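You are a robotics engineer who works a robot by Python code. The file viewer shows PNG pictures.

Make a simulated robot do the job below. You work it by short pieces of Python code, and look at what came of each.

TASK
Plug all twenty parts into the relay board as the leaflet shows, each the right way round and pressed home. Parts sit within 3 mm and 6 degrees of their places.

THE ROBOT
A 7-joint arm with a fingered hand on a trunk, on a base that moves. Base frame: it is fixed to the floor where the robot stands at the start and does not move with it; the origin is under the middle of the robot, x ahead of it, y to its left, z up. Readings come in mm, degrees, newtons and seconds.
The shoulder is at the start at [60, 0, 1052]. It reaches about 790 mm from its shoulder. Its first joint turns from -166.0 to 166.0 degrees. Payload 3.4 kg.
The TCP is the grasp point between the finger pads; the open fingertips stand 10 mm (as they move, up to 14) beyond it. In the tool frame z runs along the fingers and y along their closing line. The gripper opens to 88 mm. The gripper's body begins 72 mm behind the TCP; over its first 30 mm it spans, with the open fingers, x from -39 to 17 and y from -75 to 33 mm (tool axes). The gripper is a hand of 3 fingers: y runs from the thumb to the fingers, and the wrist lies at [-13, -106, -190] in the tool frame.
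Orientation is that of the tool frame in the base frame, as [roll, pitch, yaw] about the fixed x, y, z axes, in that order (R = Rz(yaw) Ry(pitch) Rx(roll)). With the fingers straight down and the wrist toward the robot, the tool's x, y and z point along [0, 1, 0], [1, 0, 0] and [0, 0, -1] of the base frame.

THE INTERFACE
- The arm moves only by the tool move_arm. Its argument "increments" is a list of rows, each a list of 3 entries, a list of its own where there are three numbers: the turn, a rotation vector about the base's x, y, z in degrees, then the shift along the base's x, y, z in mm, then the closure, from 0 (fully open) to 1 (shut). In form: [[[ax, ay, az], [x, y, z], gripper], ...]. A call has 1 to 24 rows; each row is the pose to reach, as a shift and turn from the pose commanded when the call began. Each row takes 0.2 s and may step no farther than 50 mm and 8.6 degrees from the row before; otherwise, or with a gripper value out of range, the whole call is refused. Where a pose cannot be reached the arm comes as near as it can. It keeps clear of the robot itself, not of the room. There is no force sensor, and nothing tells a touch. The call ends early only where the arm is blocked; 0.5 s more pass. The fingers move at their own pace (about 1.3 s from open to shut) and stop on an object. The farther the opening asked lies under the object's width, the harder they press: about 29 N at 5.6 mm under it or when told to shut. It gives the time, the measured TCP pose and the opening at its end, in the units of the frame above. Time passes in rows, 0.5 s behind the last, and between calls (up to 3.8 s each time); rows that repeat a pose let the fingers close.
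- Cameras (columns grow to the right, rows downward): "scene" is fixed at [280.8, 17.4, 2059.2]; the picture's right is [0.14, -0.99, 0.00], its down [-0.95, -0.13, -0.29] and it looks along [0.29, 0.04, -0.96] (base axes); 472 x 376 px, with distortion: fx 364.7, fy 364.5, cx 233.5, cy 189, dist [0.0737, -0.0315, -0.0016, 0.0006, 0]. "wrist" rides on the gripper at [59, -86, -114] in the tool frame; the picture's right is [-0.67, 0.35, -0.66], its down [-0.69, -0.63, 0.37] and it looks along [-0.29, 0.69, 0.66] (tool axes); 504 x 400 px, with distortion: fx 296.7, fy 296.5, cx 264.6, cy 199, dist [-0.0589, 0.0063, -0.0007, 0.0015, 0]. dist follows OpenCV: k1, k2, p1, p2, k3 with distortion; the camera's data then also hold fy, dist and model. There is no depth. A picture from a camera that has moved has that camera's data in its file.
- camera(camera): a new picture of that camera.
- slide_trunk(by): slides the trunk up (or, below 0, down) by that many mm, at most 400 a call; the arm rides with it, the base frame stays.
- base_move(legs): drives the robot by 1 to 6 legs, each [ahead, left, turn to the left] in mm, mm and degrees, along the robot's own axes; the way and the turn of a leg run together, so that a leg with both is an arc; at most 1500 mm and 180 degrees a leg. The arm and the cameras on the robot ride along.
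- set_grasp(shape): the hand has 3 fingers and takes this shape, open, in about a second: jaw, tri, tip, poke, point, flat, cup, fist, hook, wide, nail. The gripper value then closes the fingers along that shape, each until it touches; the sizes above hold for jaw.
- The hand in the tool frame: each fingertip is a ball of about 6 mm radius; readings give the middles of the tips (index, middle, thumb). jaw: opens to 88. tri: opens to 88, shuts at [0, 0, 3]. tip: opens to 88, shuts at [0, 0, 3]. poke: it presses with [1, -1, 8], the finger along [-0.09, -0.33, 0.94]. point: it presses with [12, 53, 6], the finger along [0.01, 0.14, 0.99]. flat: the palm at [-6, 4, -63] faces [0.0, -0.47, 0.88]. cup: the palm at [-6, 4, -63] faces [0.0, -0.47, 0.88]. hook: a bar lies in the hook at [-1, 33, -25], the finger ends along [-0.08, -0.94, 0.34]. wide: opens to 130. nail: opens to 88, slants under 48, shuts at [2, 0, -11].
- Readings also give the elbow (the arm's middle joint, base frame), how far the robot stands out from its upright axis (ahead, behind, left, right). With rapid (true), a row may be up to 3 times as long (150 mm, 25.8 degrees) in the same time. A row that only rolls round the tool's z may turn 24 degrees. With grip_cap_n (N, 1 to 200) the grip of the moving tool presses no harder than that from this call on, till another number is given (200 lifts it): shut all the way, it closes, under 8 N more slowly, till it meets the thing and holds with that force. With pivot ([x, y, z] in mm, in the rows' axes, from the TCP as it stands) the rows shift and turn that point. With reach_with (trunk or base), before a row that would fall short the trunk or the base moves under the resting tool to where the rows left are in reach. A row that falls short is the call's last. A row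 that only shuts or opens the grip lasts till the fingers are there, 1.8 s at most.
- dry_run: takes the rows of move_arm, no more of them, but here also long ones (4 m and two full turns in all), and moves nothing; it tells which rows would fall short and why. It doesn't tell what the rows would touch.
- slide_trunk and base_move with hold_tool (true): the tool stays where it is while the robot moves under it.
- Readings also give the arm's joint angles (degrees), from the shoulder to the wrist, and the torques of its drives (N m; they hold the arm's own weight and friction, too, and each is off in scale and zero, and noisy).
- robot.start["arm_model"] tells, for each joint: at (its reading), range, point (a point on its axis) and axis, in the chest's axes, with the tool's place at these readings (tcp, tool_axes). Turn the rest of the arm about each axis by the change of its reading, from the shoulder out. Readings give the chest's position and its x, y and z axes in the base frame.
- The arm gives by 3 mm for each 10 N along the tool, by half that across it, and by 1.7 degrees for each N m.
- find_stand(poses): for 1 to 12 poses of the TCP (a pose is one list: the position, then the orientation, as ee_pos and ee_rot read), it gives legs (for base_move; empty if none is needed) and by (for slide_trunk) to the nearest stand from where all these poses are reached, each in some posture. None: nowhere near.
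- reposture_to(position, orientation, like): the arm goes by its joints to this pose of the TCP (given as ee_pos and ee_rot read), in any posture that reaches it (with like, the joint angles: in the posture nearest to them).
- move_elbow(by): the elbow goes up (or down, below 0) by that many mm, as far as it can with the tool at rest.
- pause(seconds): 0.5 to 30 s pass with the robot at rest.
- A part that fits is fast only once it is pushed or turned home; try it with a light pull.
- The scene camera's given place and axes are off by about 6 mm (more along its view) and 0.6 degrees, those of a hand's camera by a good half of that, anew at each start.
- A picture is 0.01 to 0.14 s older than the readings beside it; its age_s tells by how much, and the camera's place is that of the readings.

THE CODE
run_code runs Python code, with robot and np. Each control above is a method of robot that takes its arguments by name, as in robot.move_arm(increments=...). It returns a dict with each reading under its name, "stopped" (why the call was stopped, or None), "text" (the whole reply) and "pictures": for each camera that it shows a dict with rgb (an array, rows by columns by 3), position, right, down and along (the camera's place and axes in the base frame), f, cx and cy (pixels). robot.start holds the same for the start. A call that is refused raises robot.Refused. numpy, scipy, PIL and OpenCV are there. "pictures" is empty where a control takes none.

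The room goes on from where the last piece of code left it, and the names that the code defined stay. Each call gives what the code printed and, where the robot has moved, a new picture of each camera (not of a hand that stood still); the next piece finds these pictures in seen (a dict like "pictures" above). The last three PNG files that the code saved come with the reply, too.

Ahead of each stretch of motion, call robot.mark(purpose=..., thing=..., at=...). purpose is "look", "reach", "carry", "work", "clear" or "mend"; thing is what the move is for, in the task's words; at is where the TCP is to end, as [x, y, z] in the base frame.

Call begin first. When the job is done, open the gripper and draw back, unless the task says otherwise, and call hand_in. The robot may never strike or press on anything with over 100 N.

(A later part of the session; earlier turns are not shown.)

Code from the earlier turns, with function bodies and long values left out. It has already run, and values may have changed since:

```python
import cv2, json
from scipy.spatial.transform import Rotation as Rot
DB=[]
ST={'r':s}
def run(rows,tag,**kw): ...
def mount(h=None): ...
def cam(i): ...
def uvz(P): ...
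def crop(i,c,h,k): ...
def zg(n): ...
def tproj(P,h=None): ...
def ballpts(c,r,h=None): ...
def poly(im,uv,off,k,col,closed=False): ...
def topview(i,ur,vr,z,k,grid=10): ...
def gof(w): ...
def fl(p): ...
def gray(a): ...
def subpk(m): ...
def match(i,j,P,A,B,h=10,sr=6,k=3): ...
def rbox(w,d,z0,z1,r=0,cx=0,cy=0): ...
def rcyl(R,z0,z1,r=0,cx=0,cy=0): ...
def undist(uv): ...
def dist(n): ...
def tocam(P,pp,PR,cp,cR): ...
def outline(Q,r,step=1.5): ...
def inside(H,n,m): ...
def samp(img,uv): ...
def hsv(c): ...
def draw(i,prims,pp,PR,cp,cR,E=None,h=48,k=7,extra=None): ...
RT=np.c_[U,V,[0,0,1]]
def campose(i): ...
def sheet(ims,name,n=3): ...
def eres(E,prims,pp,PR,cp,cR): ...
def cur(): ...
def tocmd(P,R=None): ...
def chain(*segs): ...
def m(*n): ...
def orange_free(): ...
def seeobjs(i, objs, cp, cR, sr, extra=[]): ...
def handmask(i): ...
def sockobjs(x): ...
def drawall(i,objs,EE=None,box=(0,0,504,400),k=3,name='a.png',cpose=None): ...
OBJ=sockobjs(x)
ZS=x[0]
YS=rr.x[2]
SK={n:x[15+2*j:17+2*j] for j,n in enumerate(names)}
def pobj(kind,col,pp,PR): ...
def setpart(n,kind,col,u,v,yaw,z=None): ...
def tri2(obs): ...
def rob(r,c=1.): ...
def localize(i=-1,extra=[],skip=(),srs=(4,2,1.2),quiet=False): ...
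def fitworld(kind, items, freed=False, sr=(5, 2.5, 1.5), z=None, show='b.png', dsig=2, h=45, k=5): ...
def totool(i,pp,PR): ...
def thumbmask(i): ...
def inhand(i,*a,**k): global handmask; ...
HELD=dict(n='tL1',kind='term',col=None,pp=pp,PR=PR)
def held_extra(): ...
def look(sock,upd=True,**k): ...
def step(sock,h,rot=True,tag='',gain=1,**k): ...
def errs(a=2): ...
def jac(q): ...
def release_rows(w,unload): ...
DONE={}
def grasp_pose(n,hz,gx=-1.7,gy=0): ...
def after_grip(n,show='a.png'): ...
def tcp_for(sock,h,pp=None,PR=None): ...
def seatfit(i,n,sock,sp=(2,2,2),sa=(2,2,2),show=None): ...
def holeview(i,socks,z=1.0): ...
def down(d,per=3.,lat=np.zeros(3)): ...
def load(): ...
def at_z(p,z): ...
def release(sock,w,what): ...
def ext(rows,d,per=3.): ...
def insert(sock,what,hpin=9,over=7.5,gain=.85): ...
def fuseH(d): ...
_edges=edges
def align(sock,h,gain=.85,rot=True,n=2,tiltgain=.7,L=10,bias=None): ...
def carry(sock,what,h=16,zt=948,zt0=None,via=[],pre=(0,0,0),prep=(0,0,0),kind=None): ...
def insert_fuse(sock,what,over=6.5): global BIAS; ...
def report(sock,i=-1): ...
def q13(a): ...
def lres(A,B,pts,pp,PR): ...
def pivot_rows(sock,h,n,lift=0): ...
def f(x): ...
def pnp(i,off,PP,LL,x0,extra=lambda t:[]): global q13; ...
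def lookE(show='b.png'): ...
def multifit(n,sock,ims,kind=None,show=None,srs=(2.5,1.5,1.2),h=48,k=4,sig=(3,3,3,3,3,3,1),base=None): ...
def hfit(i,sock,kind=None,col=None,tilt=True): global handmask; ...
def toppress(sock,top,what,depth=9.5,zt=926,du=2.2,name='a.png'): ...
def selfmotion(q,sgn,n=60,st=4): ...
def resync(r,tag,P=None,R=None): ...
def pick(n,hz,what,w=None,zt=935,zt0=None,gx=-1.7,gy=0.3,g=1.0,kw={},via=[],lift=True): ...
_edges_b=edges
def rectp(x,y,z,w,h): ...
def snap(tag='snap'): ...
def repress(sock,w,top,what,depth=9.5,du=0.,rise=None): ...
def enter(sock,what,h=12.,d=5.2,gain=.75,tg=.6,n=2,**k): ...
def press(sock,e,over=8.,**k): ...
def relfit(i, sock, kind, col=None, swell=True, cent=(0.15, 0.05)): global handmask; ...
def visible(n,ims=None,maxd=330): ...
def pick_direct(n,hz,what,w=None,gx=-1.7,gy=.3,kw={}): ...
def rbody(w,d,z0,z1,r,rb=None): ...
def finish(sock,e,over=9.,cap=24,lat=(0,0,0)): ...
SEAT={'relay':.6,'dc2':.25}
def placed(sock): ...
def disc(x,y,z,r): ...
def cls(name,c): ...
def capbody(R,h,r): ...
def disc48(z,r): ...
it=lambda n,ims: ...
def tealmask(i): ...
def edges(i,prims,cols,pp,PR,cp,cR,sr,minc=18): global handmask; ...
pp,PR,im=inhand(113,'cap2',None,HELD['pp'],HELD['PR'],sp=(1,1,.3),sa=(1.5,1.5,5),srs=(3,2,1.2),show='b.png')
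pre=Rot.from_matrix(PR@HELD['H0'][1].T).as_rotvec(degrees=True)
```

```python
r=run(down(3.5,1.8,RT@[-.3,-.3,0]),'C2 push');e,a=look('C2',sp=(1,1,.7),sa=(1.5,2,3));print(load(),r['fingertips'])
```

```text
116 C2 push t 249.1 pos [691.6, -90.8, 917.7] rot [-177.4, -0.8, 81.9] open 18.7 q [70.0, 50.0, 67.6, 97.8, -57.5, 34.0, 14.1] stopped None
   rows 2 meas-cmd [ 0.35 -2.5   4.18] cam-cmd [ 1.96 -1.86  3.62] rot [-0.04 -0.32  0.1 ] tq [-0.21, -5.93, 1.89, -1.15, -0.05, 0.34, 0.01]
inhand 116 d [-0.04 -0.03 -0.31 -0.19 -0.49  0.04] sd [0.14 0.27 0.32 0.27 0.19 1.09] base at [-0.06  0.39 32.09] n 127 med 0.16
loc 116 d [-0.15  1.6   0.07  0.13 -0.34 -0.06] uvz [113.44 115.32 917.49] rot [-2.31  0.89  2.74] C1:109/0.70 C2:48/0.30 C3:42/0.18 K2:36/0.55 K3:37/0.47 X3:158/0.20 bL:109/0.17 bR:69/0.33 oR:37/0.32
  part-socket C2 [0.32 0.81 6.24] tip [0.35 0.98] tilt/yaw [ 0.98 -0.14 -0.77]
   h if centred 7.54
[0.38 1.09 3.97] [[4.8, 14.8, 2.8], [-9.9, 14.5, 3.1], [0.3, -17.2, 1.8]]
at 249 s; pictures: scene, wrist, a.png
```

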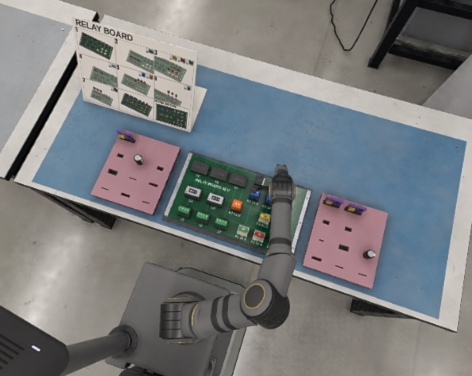

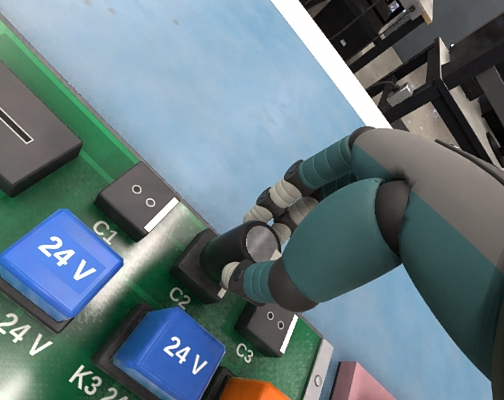

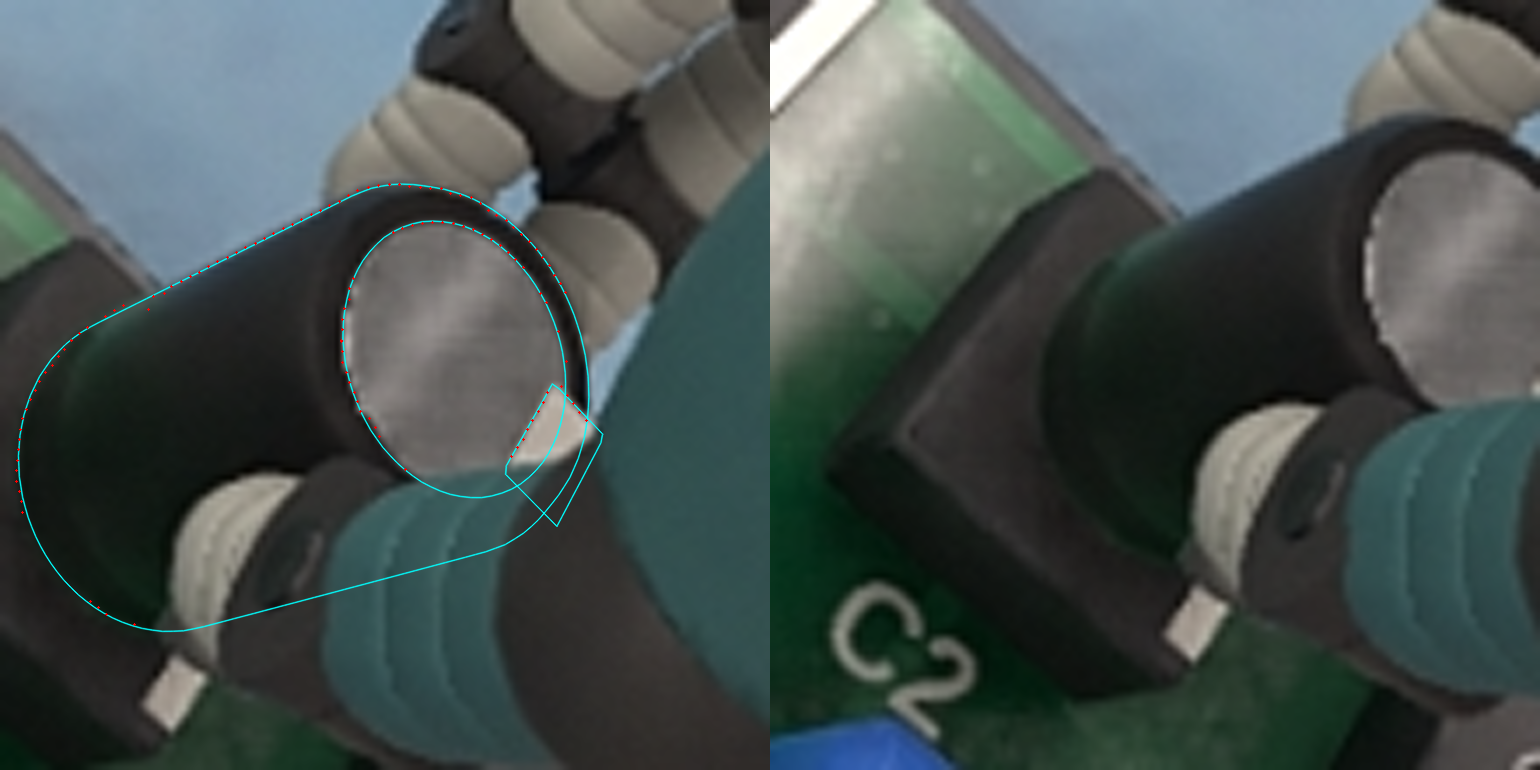

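```python
e,a=finish('C2',e+[0,0,.6],over=10.5,cap=22,lat=(-.1,-.2,0))
```

```text
117 C2 press t 250.5 pos [692.9, -89.0, 909.1] rot [-177.8, -0.7, 81.9] open 19.3 q [69.7, 51.0, 67.0, 98.2, -59.8, 33.0, 15.6] stopped None
   rows 5 meas-cmd [ 1.83 -0.83 10.3 ] cam-cmd [ 1.55 -0.32 10.44] rot [-0.19 -0.7   0.1 ] tq [-0.83, -2.23, -2.3, 3.19, 0.22, 1.77, -0.05]
inhand 117 d [-0.14 -0.76 -1.61  0.85  0.05 -0.34] sd [0.14 0.27 0.33 0.27 0.21 1.22] base at [-0.18 -0.78 28.99] n 129 med 0.16
loc 117 d [-0.09  0.31  0.24  0.1  -0.41 -0.06] uvz [112.92 115.65 909.41] rot [-1.82  0.8   2.76] C1:90/0.46 C2:48/0.35 C3:41/0.23 K2:43/0.58 K3:33/0.26 X3:160/0.17 bL:128/0.17 bR:74/0.32 oR:34/0.46
  part-socket C2 [0.06 0.36 1.29] tip [0.1  0.47] tilt/yaw [ 0.63 -0.2  -0.41]
   h if centred 1.77
[-0.04  1.62 10.61] [[4.2, 13.7, 2.0], [-9.9, 14.0, 3.4], [-1.2, -17.1, 1.9]]
   hfit 117 C2 h 1.41 tilt -0.3 u 0.06 130
relfit 117 C2 h 0.92 shift [-0.05  0.41  0.01] du 0.12 tilt 0.0 swell 0.10 -0.03 134 45
at 250 s; pictures: scene, wrist, a.png
```

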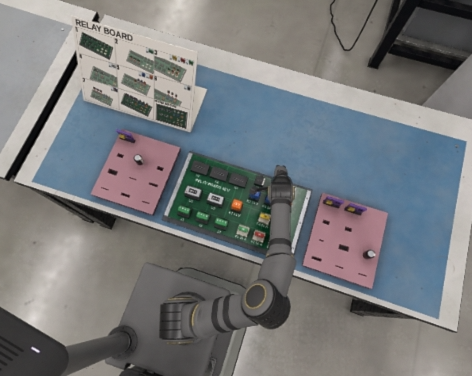

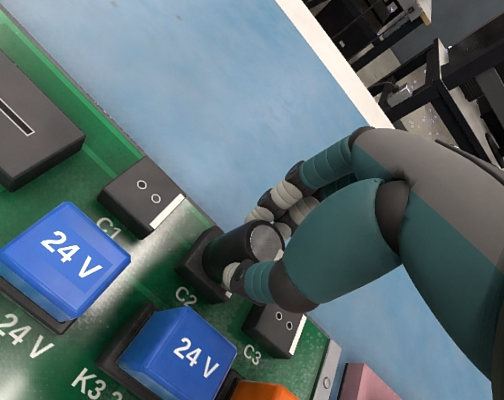

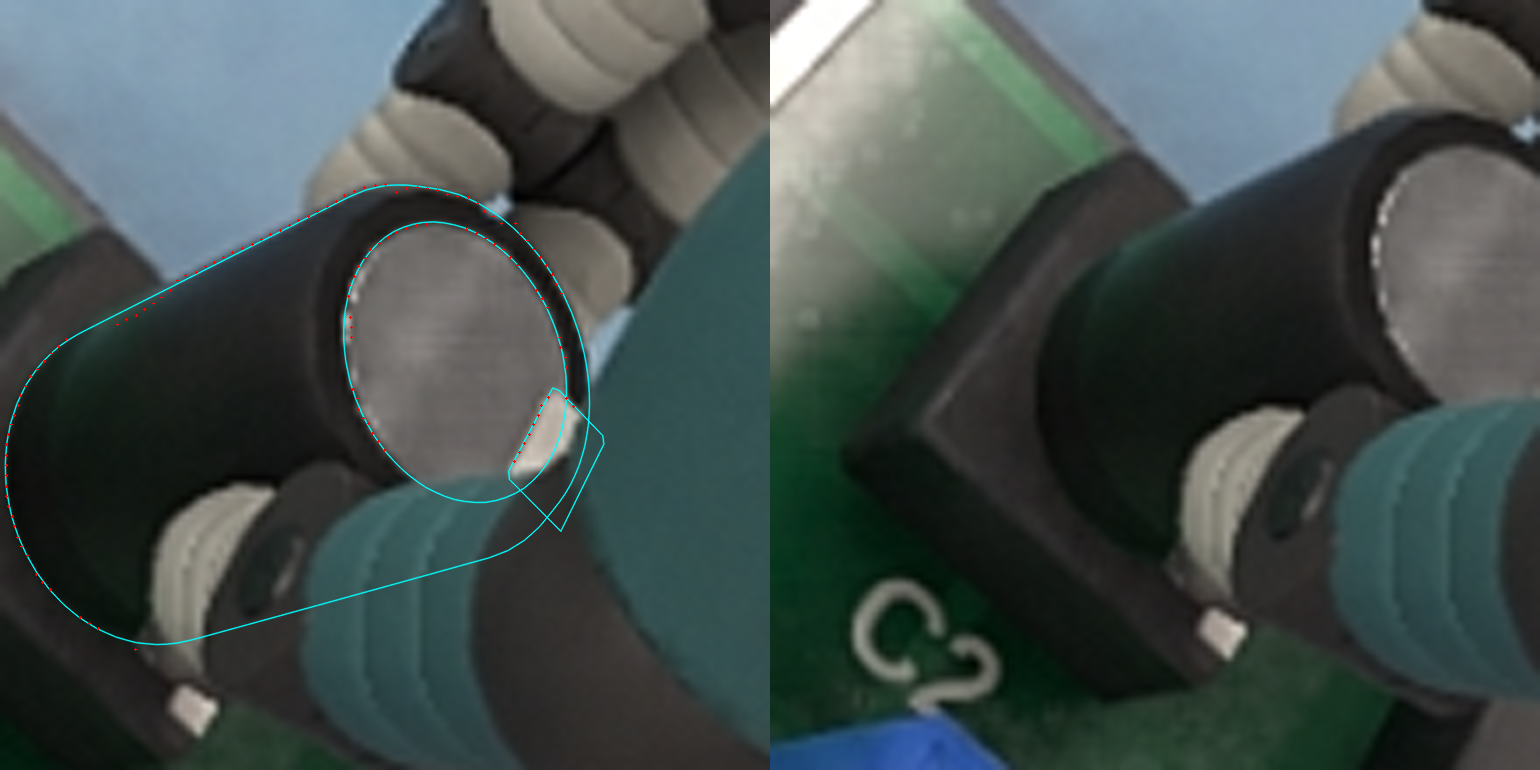

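```python
r=run(down(3,3),'C2 press2');HELD['pp']=HELD['pp']-[0,0,1.5];e,a=look('C2',sp=(1,1,2),sa=(1.5,2,2),srs=(6,3,2,1.2));print(load(),r['fingertips']);hfit(-1,'C2');relfit(-1,'C2','cap2')
```

```text
118 C2 press2 t 251.0 pos [692.7, -89.1, 907.6] rot [-177.9, -0.7, 81.9] open 19.3 q [69.6, 51.0, 66.6, 98.4, -60.0, 32.4, 15.9] stopped None
   rows 1 meas-cmd [ 1.63 -0.93 11.8 ] cam-cmd [ 1.27 -1.71  9.26] rot [-0.21 -0.8   0.1 ] tq [-0.85, -1.53, -2.34, 3.37, 0.27, 1.93, -0.06]
inhand 118 d [ 0.07 -0.23 -1.62  0.07 -0.08 -0.08] sd [0.15 0.28 0.35 0.28 0.21 1.65] base at [-0.14 -1.04 25.87] n 113 med 0.14
loc 118 d [ 0.17  1.17  0.02  0.13 -0.32 -0.07] uvz [112.81 115.64 906.35] rot [-1.81  0.83  2.75] C1:118/0.70 C2:45/0.39 C3:38/0.36 K2:43/0.97 K3:34/0.31 X3:160/0.25 bL:130/0.20 bR:74/0.24 oR:34/0.29
  part-socket C2 [-0.04  0.19  1.37] tip [0.   0.29] tilt/yaw [ 0.57 -0.26 -0.33]
   h if centred 1.57
[-0.15  1.62 10.56] [[4.2, 13.7, 2.0], [-9.9, 14.0, 3.4], [-1.2, -17.1, 1.9]]
   hfit 118 C2 h 1.29 tilt -0.4 u 0.01 113
relfit 118 C2 h 1.02 shift [-0.1   0.3  -0.09] du 0.09 tilt -0.1 swell 0.06 -0.04 112 43
at 251 s; pictures: scene, wrist, a.png
```

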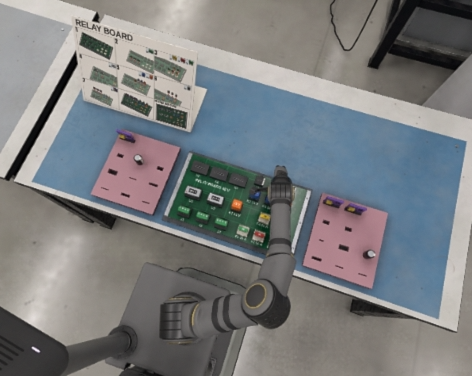

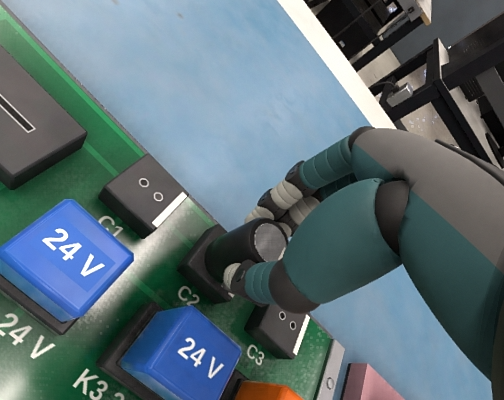

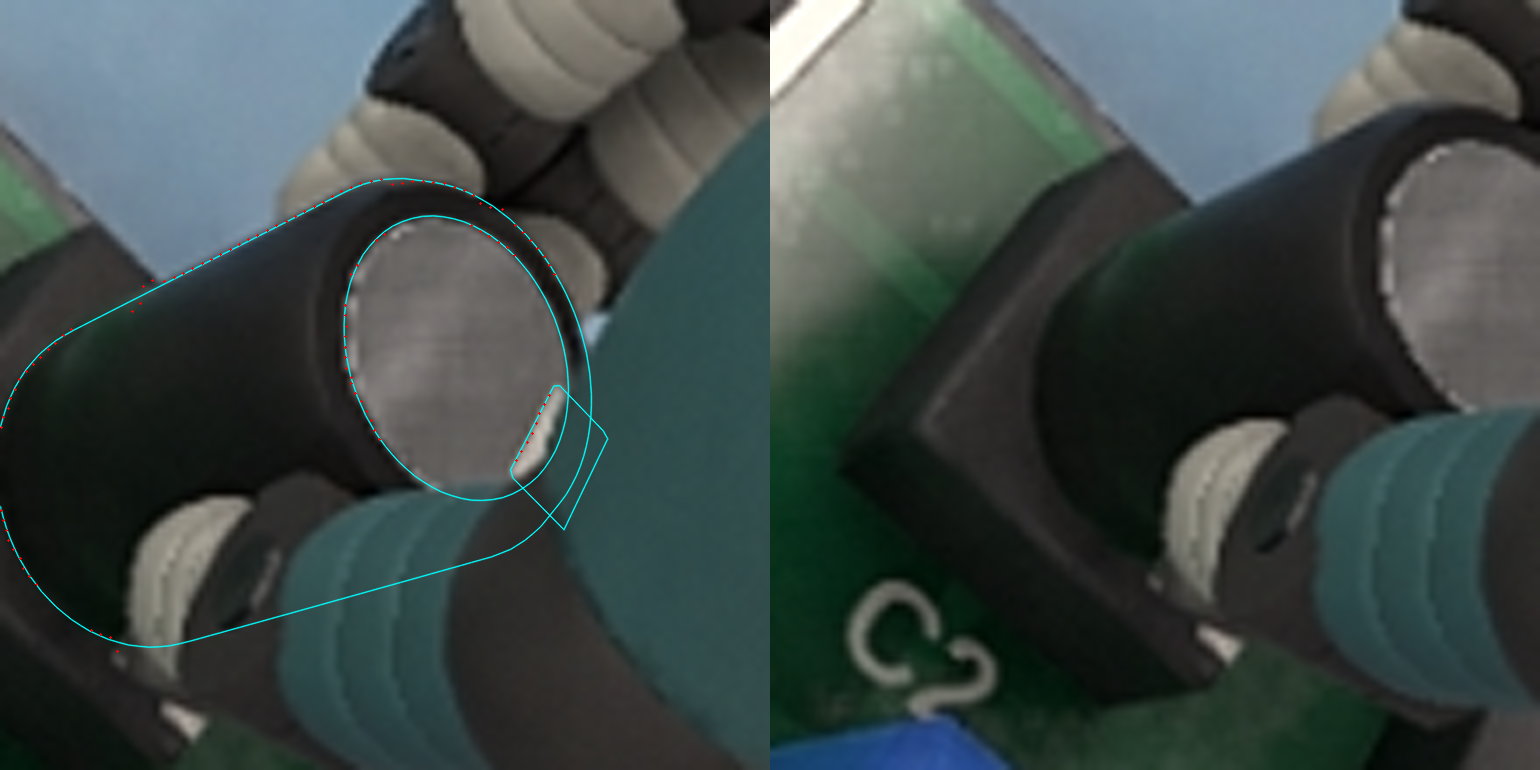

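```python
SEAT['cap2']=.8;release('C2',36,'capacitor C2')
OFF=RT@[1.2,.3,-.4]
pick('cR2',33.5,'capacitor C3',w=42,zt=945,zt0=948,gx=-1.9,gy=-.3,kw=dict(grip_cap_n=12));print(load())
```

```text
119 release C2 t 252.6 pos [692.7, -89.4, 907.0] rot [-177.2, -0.8, 81.9] open 36.0 q [69.7, 50.9, 66.9, 98.1, -59.2, 33.4, 15.2] stopped None
   rows 3 meas-cmd [ 1.63 -1.23 -0.05] cam-cmd [ 1.59 -0.1  -1.13] rot [-0.01 -0.12  0.1 ] tq [0.18, -8.46, 4.66, -3.37, 0.01, -0.38, 0.02]
120 grip cR2 t 257.9 pos [499.3, -406.9, 893.9] rot [179.9, 0.0, 79.2] open 21.0 q [86.7, 80.5, 77.1, 45.4, -46.5, 61.5, -50.2] stopped None
   rows 15 meas-cmd [-0.53 -2.13  0.1 ] cam-cmd [-1.43 -0.65 -1.43] rot [-0.02 -0.1  -0.08] tq [0.57, -13.16, 4.15, -1.17, 0.3, -0.24, 0.06]
[[4.9, 14.6, 2.4], [-9.8, 15.7, 2.7], [0.0, -16.7, 2.5]]
loc 120 d [0. 0. 0. 0. 0. 0.] uvz [461.11 -15.81 893.14] rot [ 0.14 -0.01  0.09] 
H0 [-1.54  0.63 33.24]
inhand 120 d [-0.45 -1.43 -0.01 -0.61  0.13  1.07] sd [0.13 0.22 0.24 0.28 0.24 1.1 ] base at [-1.94 -0.51 33.23] n 101 med 0.15
[ 1.55 -0.71 -0.66]
at 258 s; pictures: scene, wrist, c.png
```

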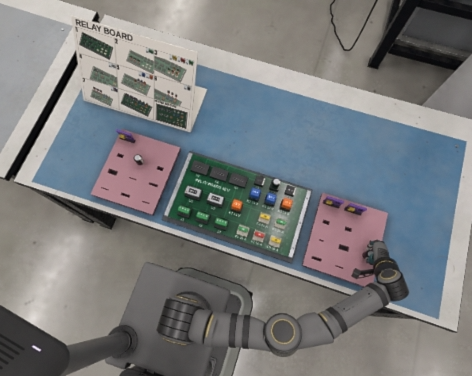

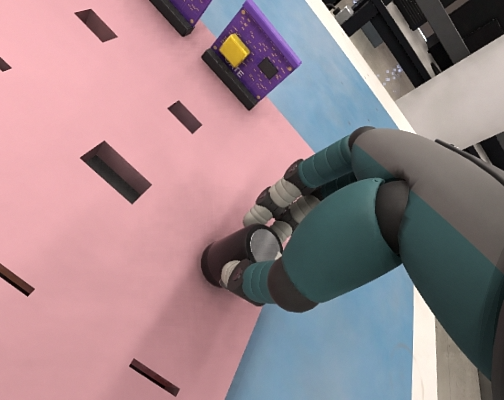

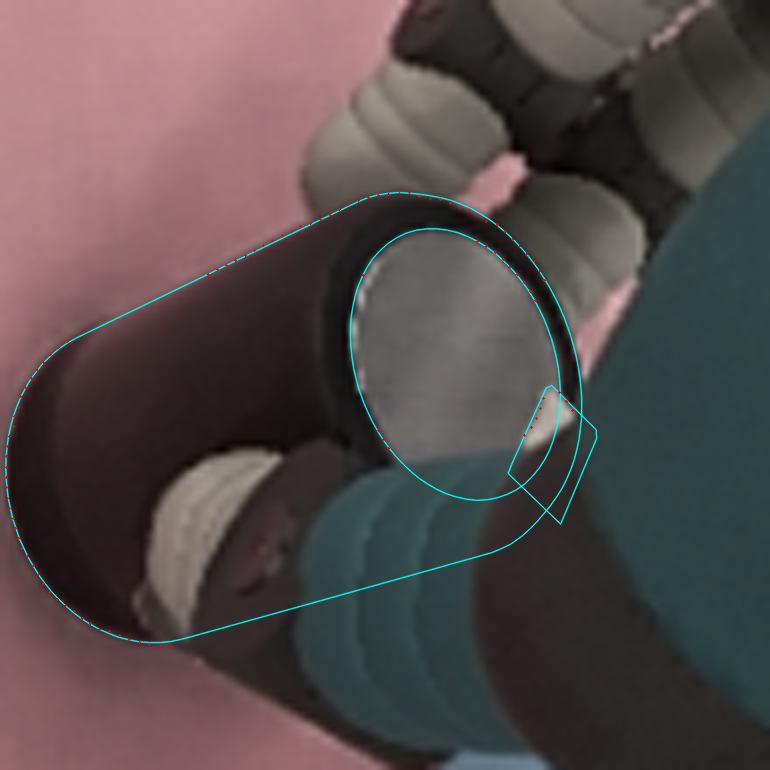

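```python
pre=Rot.from_matrix(HELD['PR']@HELD['H0'][1].T).as_rotvec(degrees=True);BIAS=np.array([.1,.45,0])
e,a=carry('C3','capacitor C3',h=15.5,zt=970,zt0=955,pre=pre*[.9,.8,.5]);print(load(),ST['r']['fingertips']);hfit(-1,'C2','cap2');relfit(-1,'C2','cap2')
sheet(holeview(len(DB)-1,['C1','C3'],.8),'b.png',2)
```

```text
121 hover C3 t 260.9 pos [683.8, -141.5, 930.3] rot [179.9, 0.0, 79.7] open 20.0 q [75.3, 52.6, 69.8, 94.3, -57.6, 34.7, 9.0] stopped None
   rows 13 meas-cmd [ 1.42 -1.65  2.22] cam-cmd [ 2.62 -0.53  1.11] rot [ 0.02 -0.52  0.15] tq [0.61, -9.09, 4.79, -3.1, 0.01, -0.51, 0.03]
inhand 121 d [-0.52 -0.13  0.05 -0.86  0.45 -0.58] sd [0.13 0.25 0.3  0.27 0.19 1.52] base at [-2.25 -0.19 33.29] n 118 med 0.2
loc 121 d [ 0.17  1.46 -0.7   0.09 -0.22  0.13] uvz [164.59 117.17 929.05] rot [0.22 0.08 0.71] C1:121/0.50 C2:87/0.28 C3:44/0.52 K2:13/0.97 K3:36/0.48 K4:21/0.10 bR:109/0.72 oR:79/0.19 cR1:96/0.29
  part-socket C3 [-0.9   3.55 16.59] tip [-1.02  3.81] tilt/yaw [1.49 0.65 0.91]
   h if centred 20.21
[-0.78  2.08  0.97] [[4.9, 14.6, 2.4], [-9.8, 15.7, 2.7], [0.4, -16.7, 2.7]]
   hfit 121 C2 h 0.96 tilt 0.2 u 0.01 184
relfit 121 C2 h 1.19 shift [-0.07 -0.08 -0.2 ] du 0.04 tilt 0.2 swell 0.06 0.03 183 71
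at 261 s; pictures: scene, wrist, a.png, b.png
```

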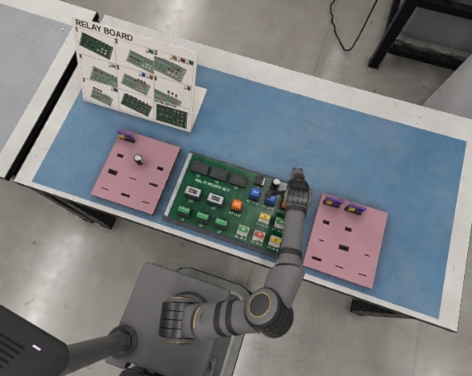

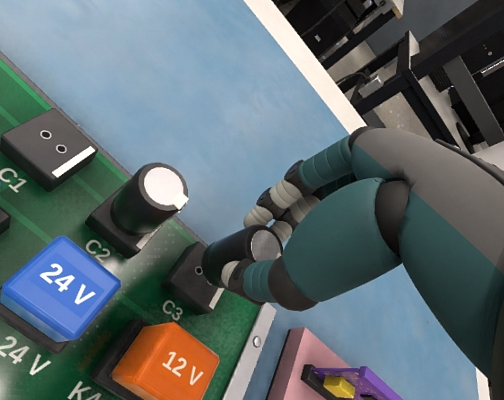

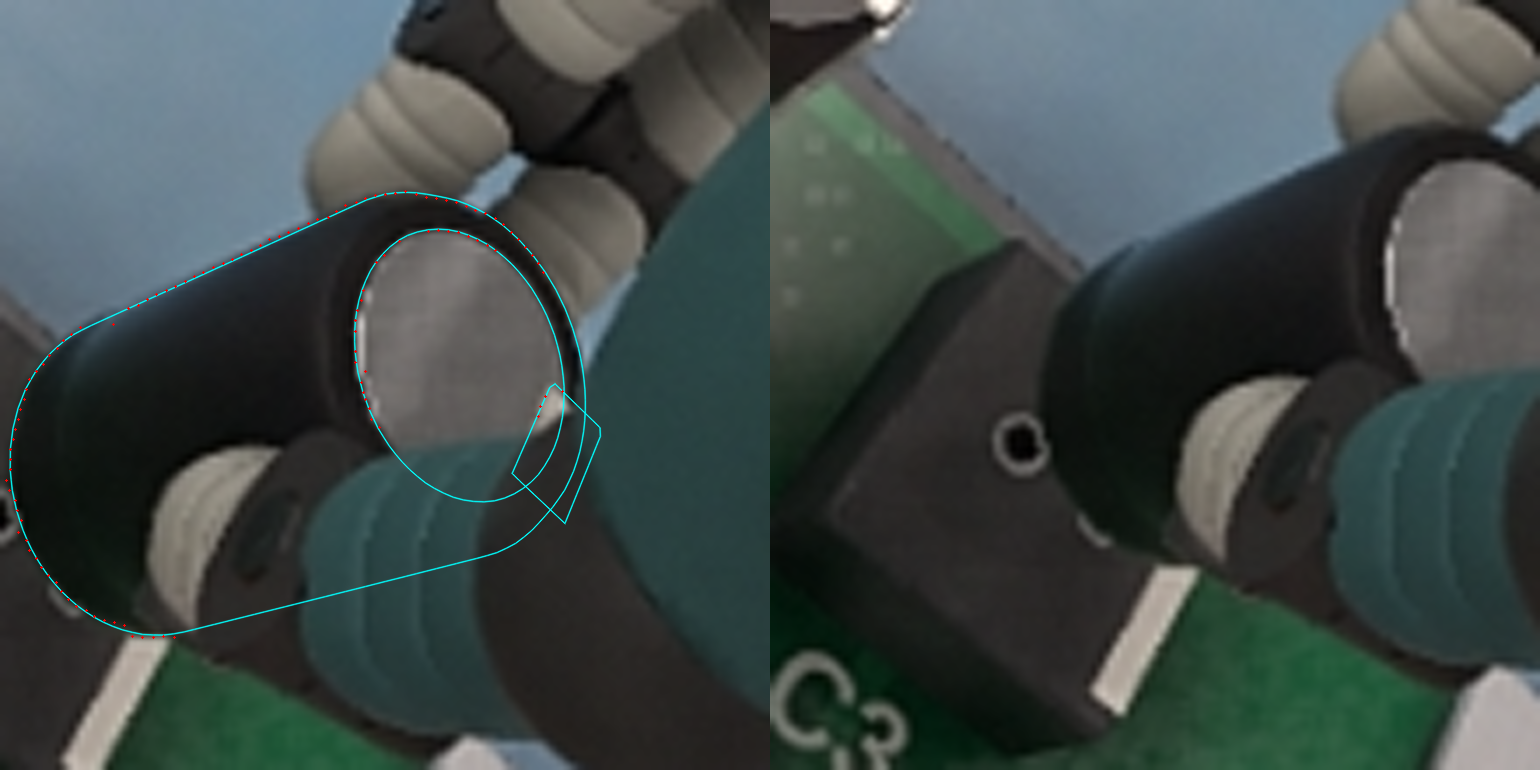

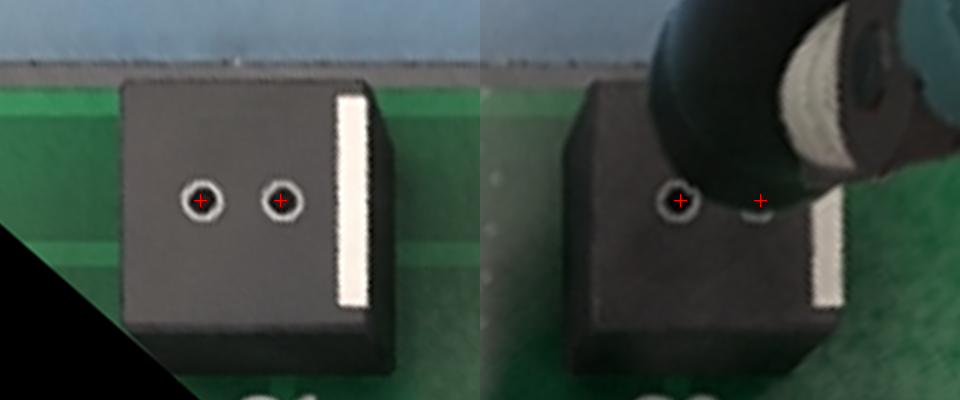

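```python
BIAS=np.array([0,.35,0])
r=run(align('C3',13.3,gain=.85,n=2,tiltgain=.6),'C3 align');e,a=look('C3',sp=(1,1,.3),sa=(1.5,1.5,3));print(load())
e,a=enter('C3','capacitor C3',h=12.,d=5.5,gain=.75,tg=.5,n=1)
```

```text
122 C3 align t 261.9 pos [681.4, -140.9, 927.4] rot [-179.0, 0.3, 78.4] open 20.0 q [74.6, 51.8, 68.5, 94.6, -58.0, 34.8, 10.7] stopped None
   rows 2 meas-cmd [ 1.32 -0.9   2.63] cam-cmd [ 0.97 -1.41 -0.3 ] rot [ 0.14 -0.34 -0.25] tq [-0.03, -8.51, 4.6, -3.11, -0.07, -0.5, 0.06]
inhand 122 d [-0.01 -0.03 -0.04 -0.19  0.04 -0.39] sd [0.11 0.22 0.23 0.25 0.18 1.81] base at [-2.24 -0.1  33.26] n 133 med 0.16
loc 122 d [ 0.27  1.24 -1.08 -0.08 -0.22  0.12] uvz [165.58 114.22 924.86] rot [-0.78 -0.36 -0.53] C1:132/0.44 C2:85/0.36 C3:47/0.50 K2:18/0.75 K3:41/0.40 K4:37/0.23 bR:90/0.33 oR:83/0.19 cR1:100/0.26
  part-socket C3 [ 0.33  0.07 12.46] tip [0.29 0.18] tilt/yaw [0.67 0.24 0.05]
   h if centred 12.81
[-0.35  1.37  0.09]
123 C3 enter t 263.2 pos [682.5, -140.8, 920.6] rot [-178.7, 0.6, 78.5] open 19.6 q [74.0, 51.9, 67.7, 94.7, -58.3, 34.4, 11.0] stopped None
   rows 4 meas-cmd [ 1.99 -1.03  1.79] cam-cmd [ 0.48 -1.05  0.74] rot [-0.04 -0.34 -0.1 ] tq [-0.05, -8.04, 3.34, -2.61, 0.01, 0.11, 0.03]
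inhand 123 d [-0.36  0.31 -0.16 -1.46  0.19 -0.47] sd [0.14 0.28 0.31 0.29 0.2  1.86] base at [-2.49  1.   33.09] n 117 med 0.15
loc 123 d [-0.58  1.02 -0.38 -0.04 -0.26  0.06] uvz [165.53 113.88 919.69] rot [-1.05 -0.61 -0.53] C1:145/0.39 C2:92/0.48 C3:50/0.42 K2:20/0.84 K3:45/0.38 K4:34/0.14 bL:9/0.65 bR:97/0.29 oR:85/0.19 cR1:110/0.24
  part-socket C3 [0.69 0.67 7.45] tip [0.65 1.  ] tilt/yaw [1.87 0.19 0.54]
   h if centred 8.77
[-0.1   0.65  0.89] [[4.9, 14.6, 2.4], [-9.8, 15.7, 2.7], [0.4, -16.7, 2.7]]
at 263 s; pictures: scene, wrist, a.png
```

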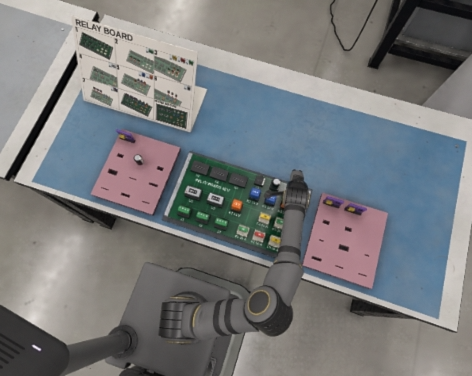

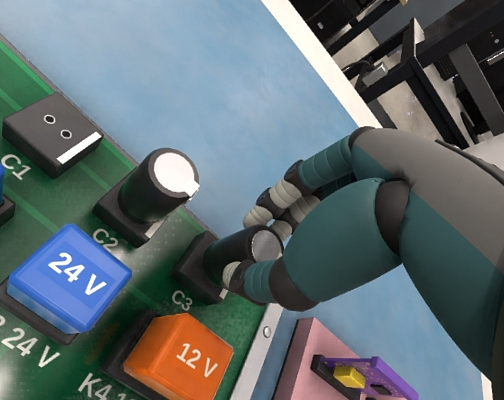

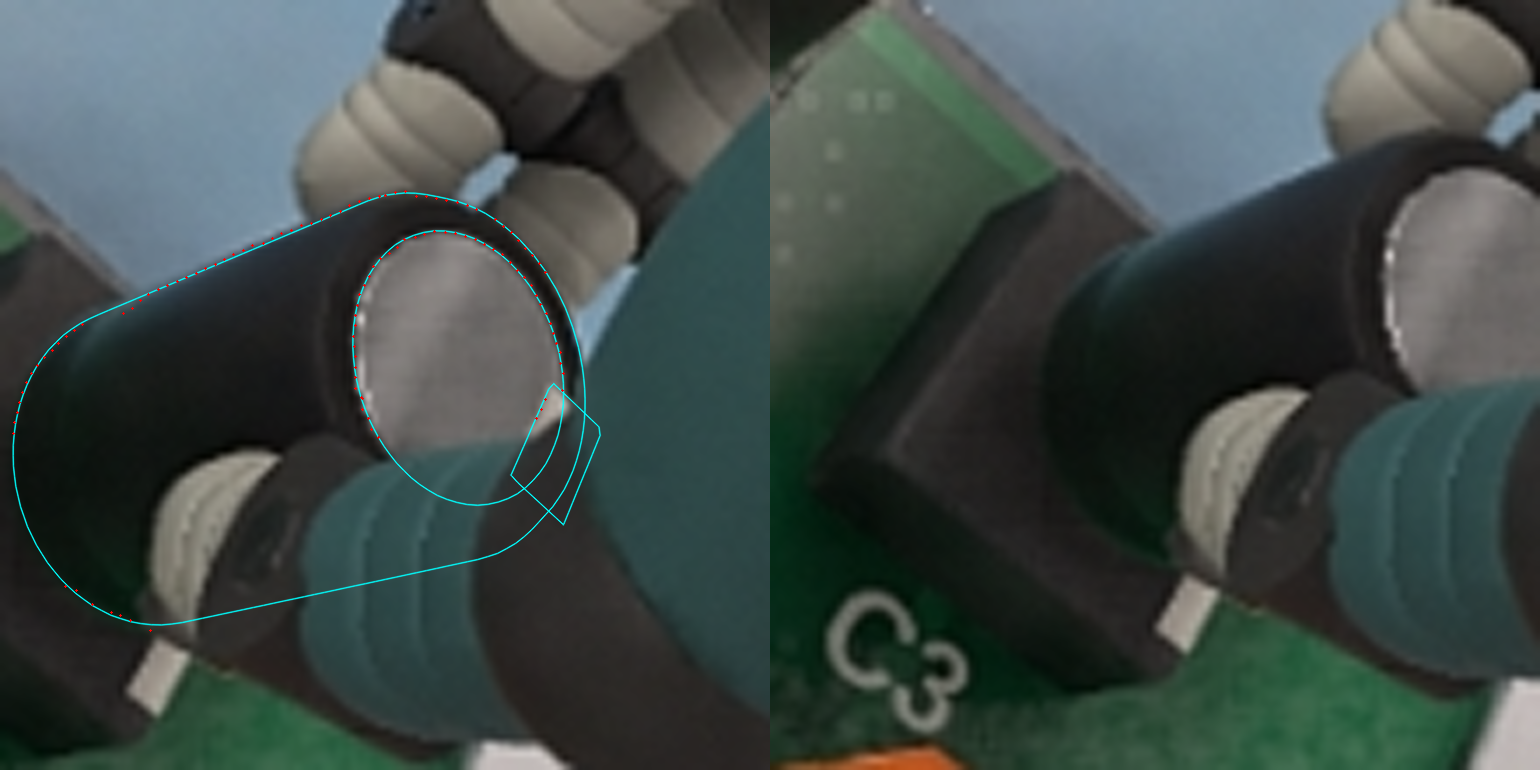

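```python
e,a=finish('C3',e+[0,0,.8],over=10.5,cap=25,lat=(0,.7,0))
```

```text
124 C3 press t 264.9 pos [683.0, -137.9, 911.2] rot [-179.2, 0.7, 78.7] open 19.0 q [72.8, 52.3, 65.7, 95.0, -59.5, 32.4, 11.9] stopped None
   rows 6 meas-cmd [ 1.8   2.   10.35] cam-cmd [1.75 1.28 8.67] rot [-0.23 -0.81  0.11] tq [1.86, -3.02, -3.29, -0.06, -0.47, 1.84, -0.23]
inhand 124 d [-1.91 -1.59 -2.09  1.2  -0.49  0.32] sd [0.2  0.39 0.47 0.35 0.2  1.86] base at [-4.65 -1.2  29.5 ] n 121 med 0.15
loc 124 d [ 0.32  0.82 -0.52  0.01 -0.21  0.06] uvz [162.82 115.54 909.84] rot [-0.65 -0.71 -0.32] C1:166/0.42 C2:92/0.36 C3:46/0.42 K2:22/0.76 K3:54/0.49 K4:28/0.22 bL:11/0.28 bR:111/0.45 oR:85/0.20 cR1:125/0.33
  part-socket C3 [0.13 0.39 1.25] tip [0.2  0.58] tilt/yaw [ 1.06 -0.39  0.43]
   h if centred 1.76
[-2.8   1.61  8.98] [[2.9, 12.7, 2.3], [-8.5, 15.1, 3.4], [-0.2, -15.9, 2.9]]
   hfit 124 C3 h 1.18 tilt -0.4 u 0.12 126
relfit 124 C3 h 1.06 shift [ 0.02  0.47 -0.49] du 0.19 tilt -0.0 swell 0.08 -0.07 122 43
at 265 s; pictures: scene, wrist, a.png
```

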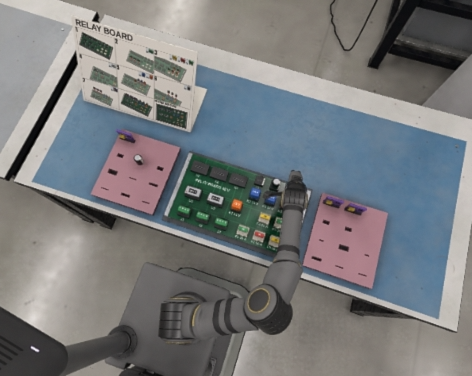

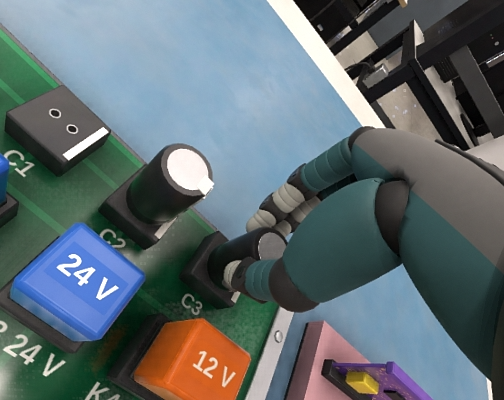

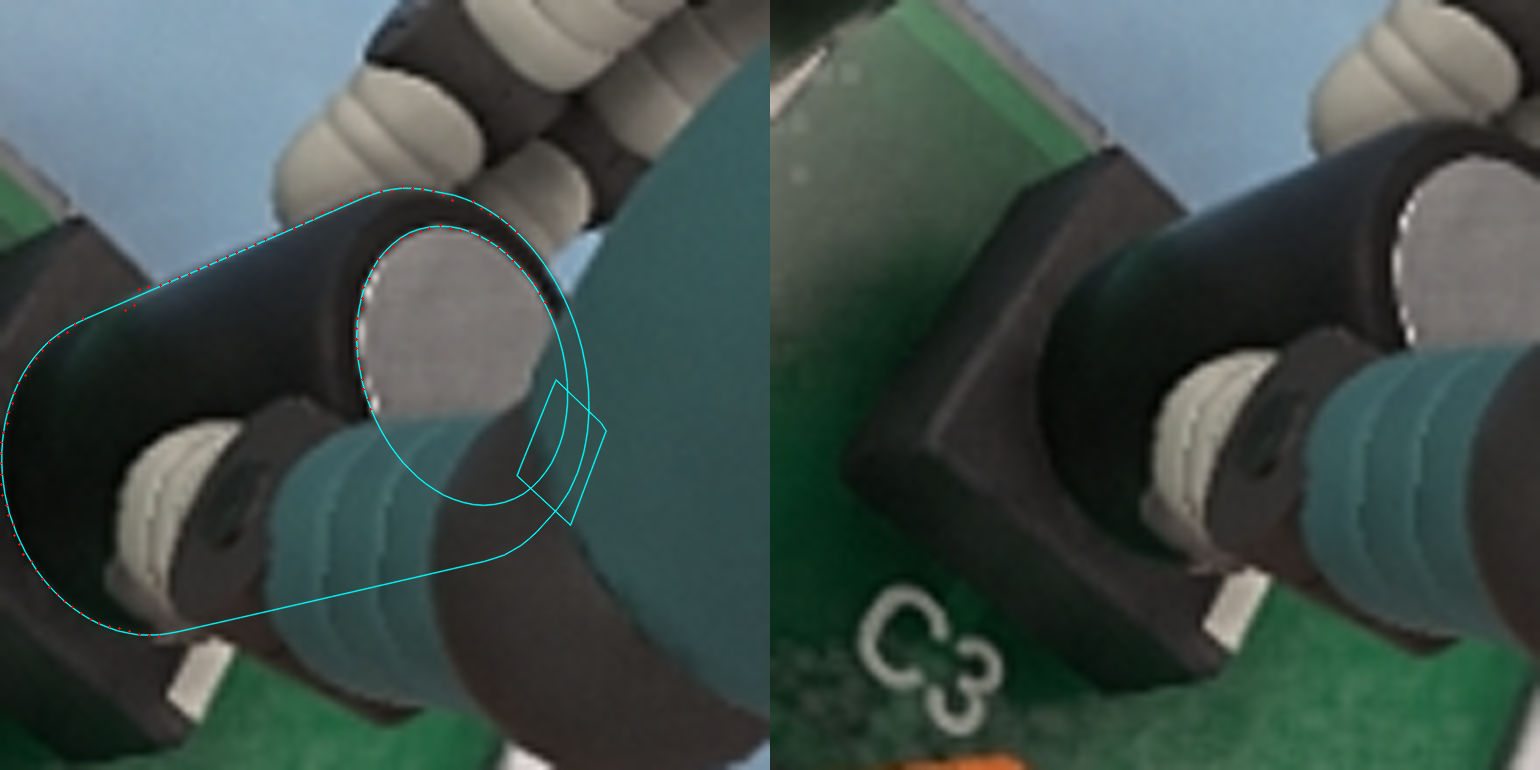

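```python
x=repress('C3',38,40.,'capacitor C3',depth=11.,du=2.);relfit(-1,'C3','cap2');hfit(-1,'C2','cap2');relfit(-1,'C2','cap2')
```

```text
125 C3 top press t 270.1 pos [679.4, -143.1, 929.4] rot [179.6, 0.2, 79.1] open 0.0 q [75.8, 52.8, 69.6, 94.9, -58.8, 33.9, 10.0] stopped None
   rows 11 meas-cmd [-0.78 -0.78 12.34] cam-cmd [-0.54  0.38 10.08] rot [-0.27 -0.36 -0.18] tq [-0.98, -1.26, -1.91, 2.69, 0.09, 1.73, -0.07]
[[4.5, 3.0, 3.1], [-9.0, -0.2, 3.6], [-0.3, -3.7, 2.2]]
loc 125 d [ 0.95  0.89  0.07 -0.1  -0.24  0.01] uvz [167.46 113.54 928.35] rot [ 0.6  -0.24 -0.05] C1:124/0.47 C2:90/0.35 C3:67/0.42 K2:13/0.70 K3:41/0.39 K4:34/0.34 bR:160/0.23 oR:94/0.17 cR1:115/0.27
load [-0.73  0.16 11.28]
   hfit 125 C3 h 1.75 tilt -0.1 u 0.00 95
relfit 125 C3 h 1.87 shift [-0.28 -0.17  0.21] du 0.10 tilt 0.1 swell 0.04 0.07 96 68
   hfit 125 C2 h 1.08 tilt -0.2 u 0.02 190
relfit 125 C2 h 1.16 shift [-0.09  0.05 -0.23] du 0.08 tilt -0.2 swell 0.15 0.02 189 72
at 270 s; pictures: scene, wrist, a.png
```

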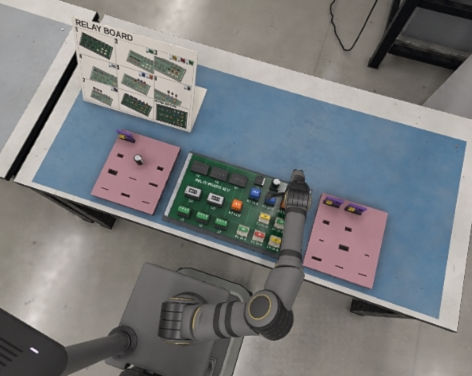

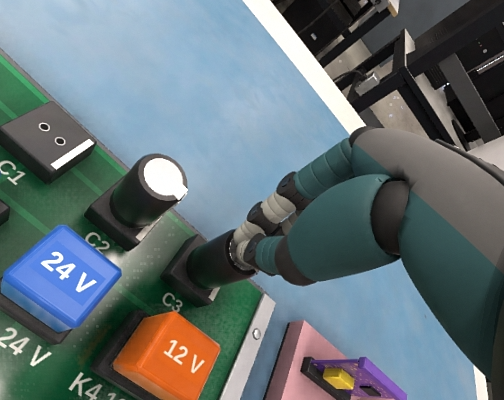

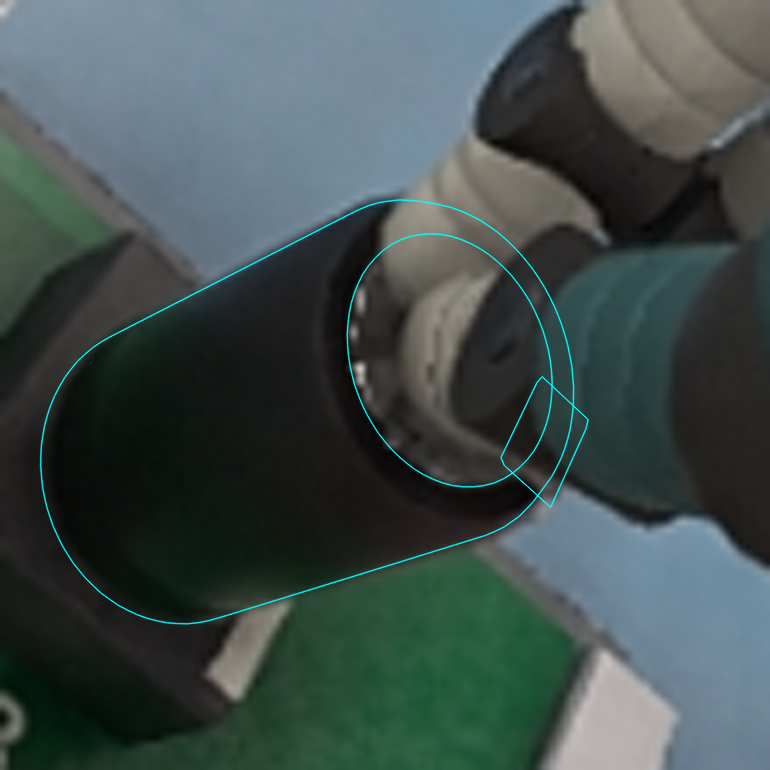

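```python
SEAT['cap2']=1.0
for s in ['C2','C3']:
    n=DONE[s];setpart(n,'cap2',None,*SK[s],YS,z=ZS+1.0)
OFF=RT@[0,2.4,-.6]
pick('cL',33.5,'capacitor C1',w=42,zt=948,zt0=952,gx=-1.5,gy=-.3,kw=dict(grip_cap_n=12));print(load())
```

```text
126 grip cL t 276.2 pos [715.8, 392.3, 895.0] rot [-180.0, 0.2, 79.2] open 20.0 q [-11.7, 49.7, 49.7, 86.6, -83.1, 57.3, 92.5] stopped None
   rows 19 meas-cmd [-0.36  0.06  1.  ] cam-cmd [ 0.1  -0.32 -1.93] rot [-0.2   0.04 -0.08] tq [0.52, -10.87, 3.59, -3.6, -0.35, -0.03, 0.06]
[[6.0, 13.1, 3.0], [-10.0, 15.7, 2.2], [0.9, -18.6, 3.0]]
loc 126 d [ 0.54  0.34 -0.07  0.01 -0.01  0.04] uvz [-364.04   49.84  893.47] rot [-0.05 -0.16  0.07] X1:59/0.16
H0 [-1.69  1.77 33.57]
inhand 126 d [-2.13 -2.74 -0.1  -2.69  1.57  0.38] sd [0.13 0.24 0.26 0.3  0.2  1.44] base at [-3.    0.46 33.39] n 108 med 0.16
[-0.29  0.36 -0.53]
at 276 s; pictures: scene, wrist, c.png
```

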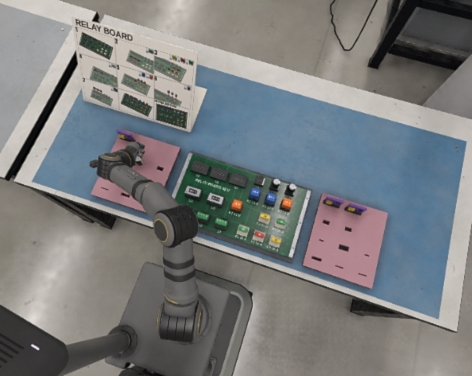

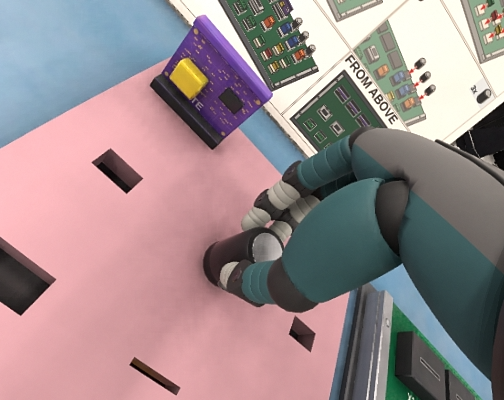

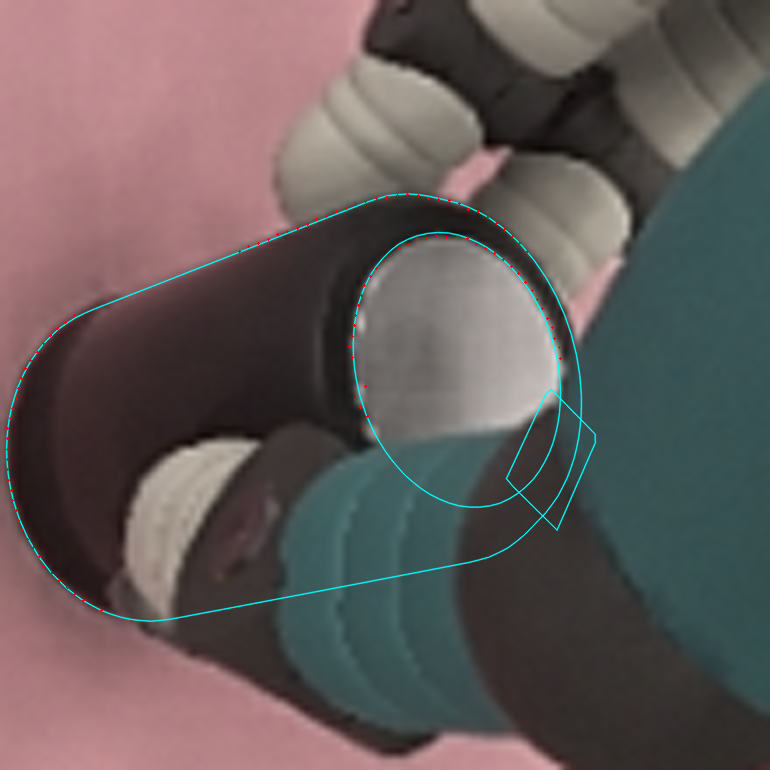

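```python
pre=Rot.from_matrix(HELD['PR']@HELD['H0'][1].T).as_rotvec(degrees=True);BIAS=np.array([.2,.6,0])
e,a=carry('C1','capacitor C1',h=15.5,zt=955,zt0=945,pre=pre*[.9,.8,.5]);print(load(),ST['r']['fingertips'])
sheet(holeview(len(DB)-1,['C1','X3'],.8),'b.png',2)
```

```text
127 hover C1 t 280.3 pos [703.0, -32.0, 928.5] rot [-177.6, 1.7, 79.5] open 17.8 q [61.5, 39.6, 63.6, 103.6, -60.7, 31.3, 30.9] stopped None
   rows 15 meas-cmd [-0.66 -1.97  0.37] cam-cmd [ 0.59 -2.27 -1.08] rot [-0.3  -0.02 -0.15] tq [-0.22, -7.17, 3.51, -4.26, -0.16, -0.36, 0.06]
inhand 127 d [-0.68 -0.65 -0.37  0.53  1.17  0.22] sd [0.14 0.29 0.31 0.3  0.23 1.87] base at [-3.22 -0.62 33.06] n 117 med 0.24
loc 127 d [ 0.18  1.94  0.72  0.1  -0.3  -0.14] uvz [ 53.65 115.78 928.49] rot [-2.09 -1.58  0.21] C1:49/0.65 C2:41/0.32 C3:44/0.34 K2:42/0.19 X2:101/0.13 X3:211/0.34 bL:60/0.69 bR:33/0.21 cR1:49/0.17 cR2:130/0.22
  part-socket C1 [ 0.09  0.34 16.42] tip [-0.08  0.32] tilt/yaw [-0.15  1.   -0.51]
   h if centred 16.91
[0.15 0.17 0.36] [[5.5, 12.4, 2.8], [-9.4, 16.6, 3.8], [-1.2, -18.1, 3.1]]
at 280 s; pictures: scene, wrist, a.png, b.png
```

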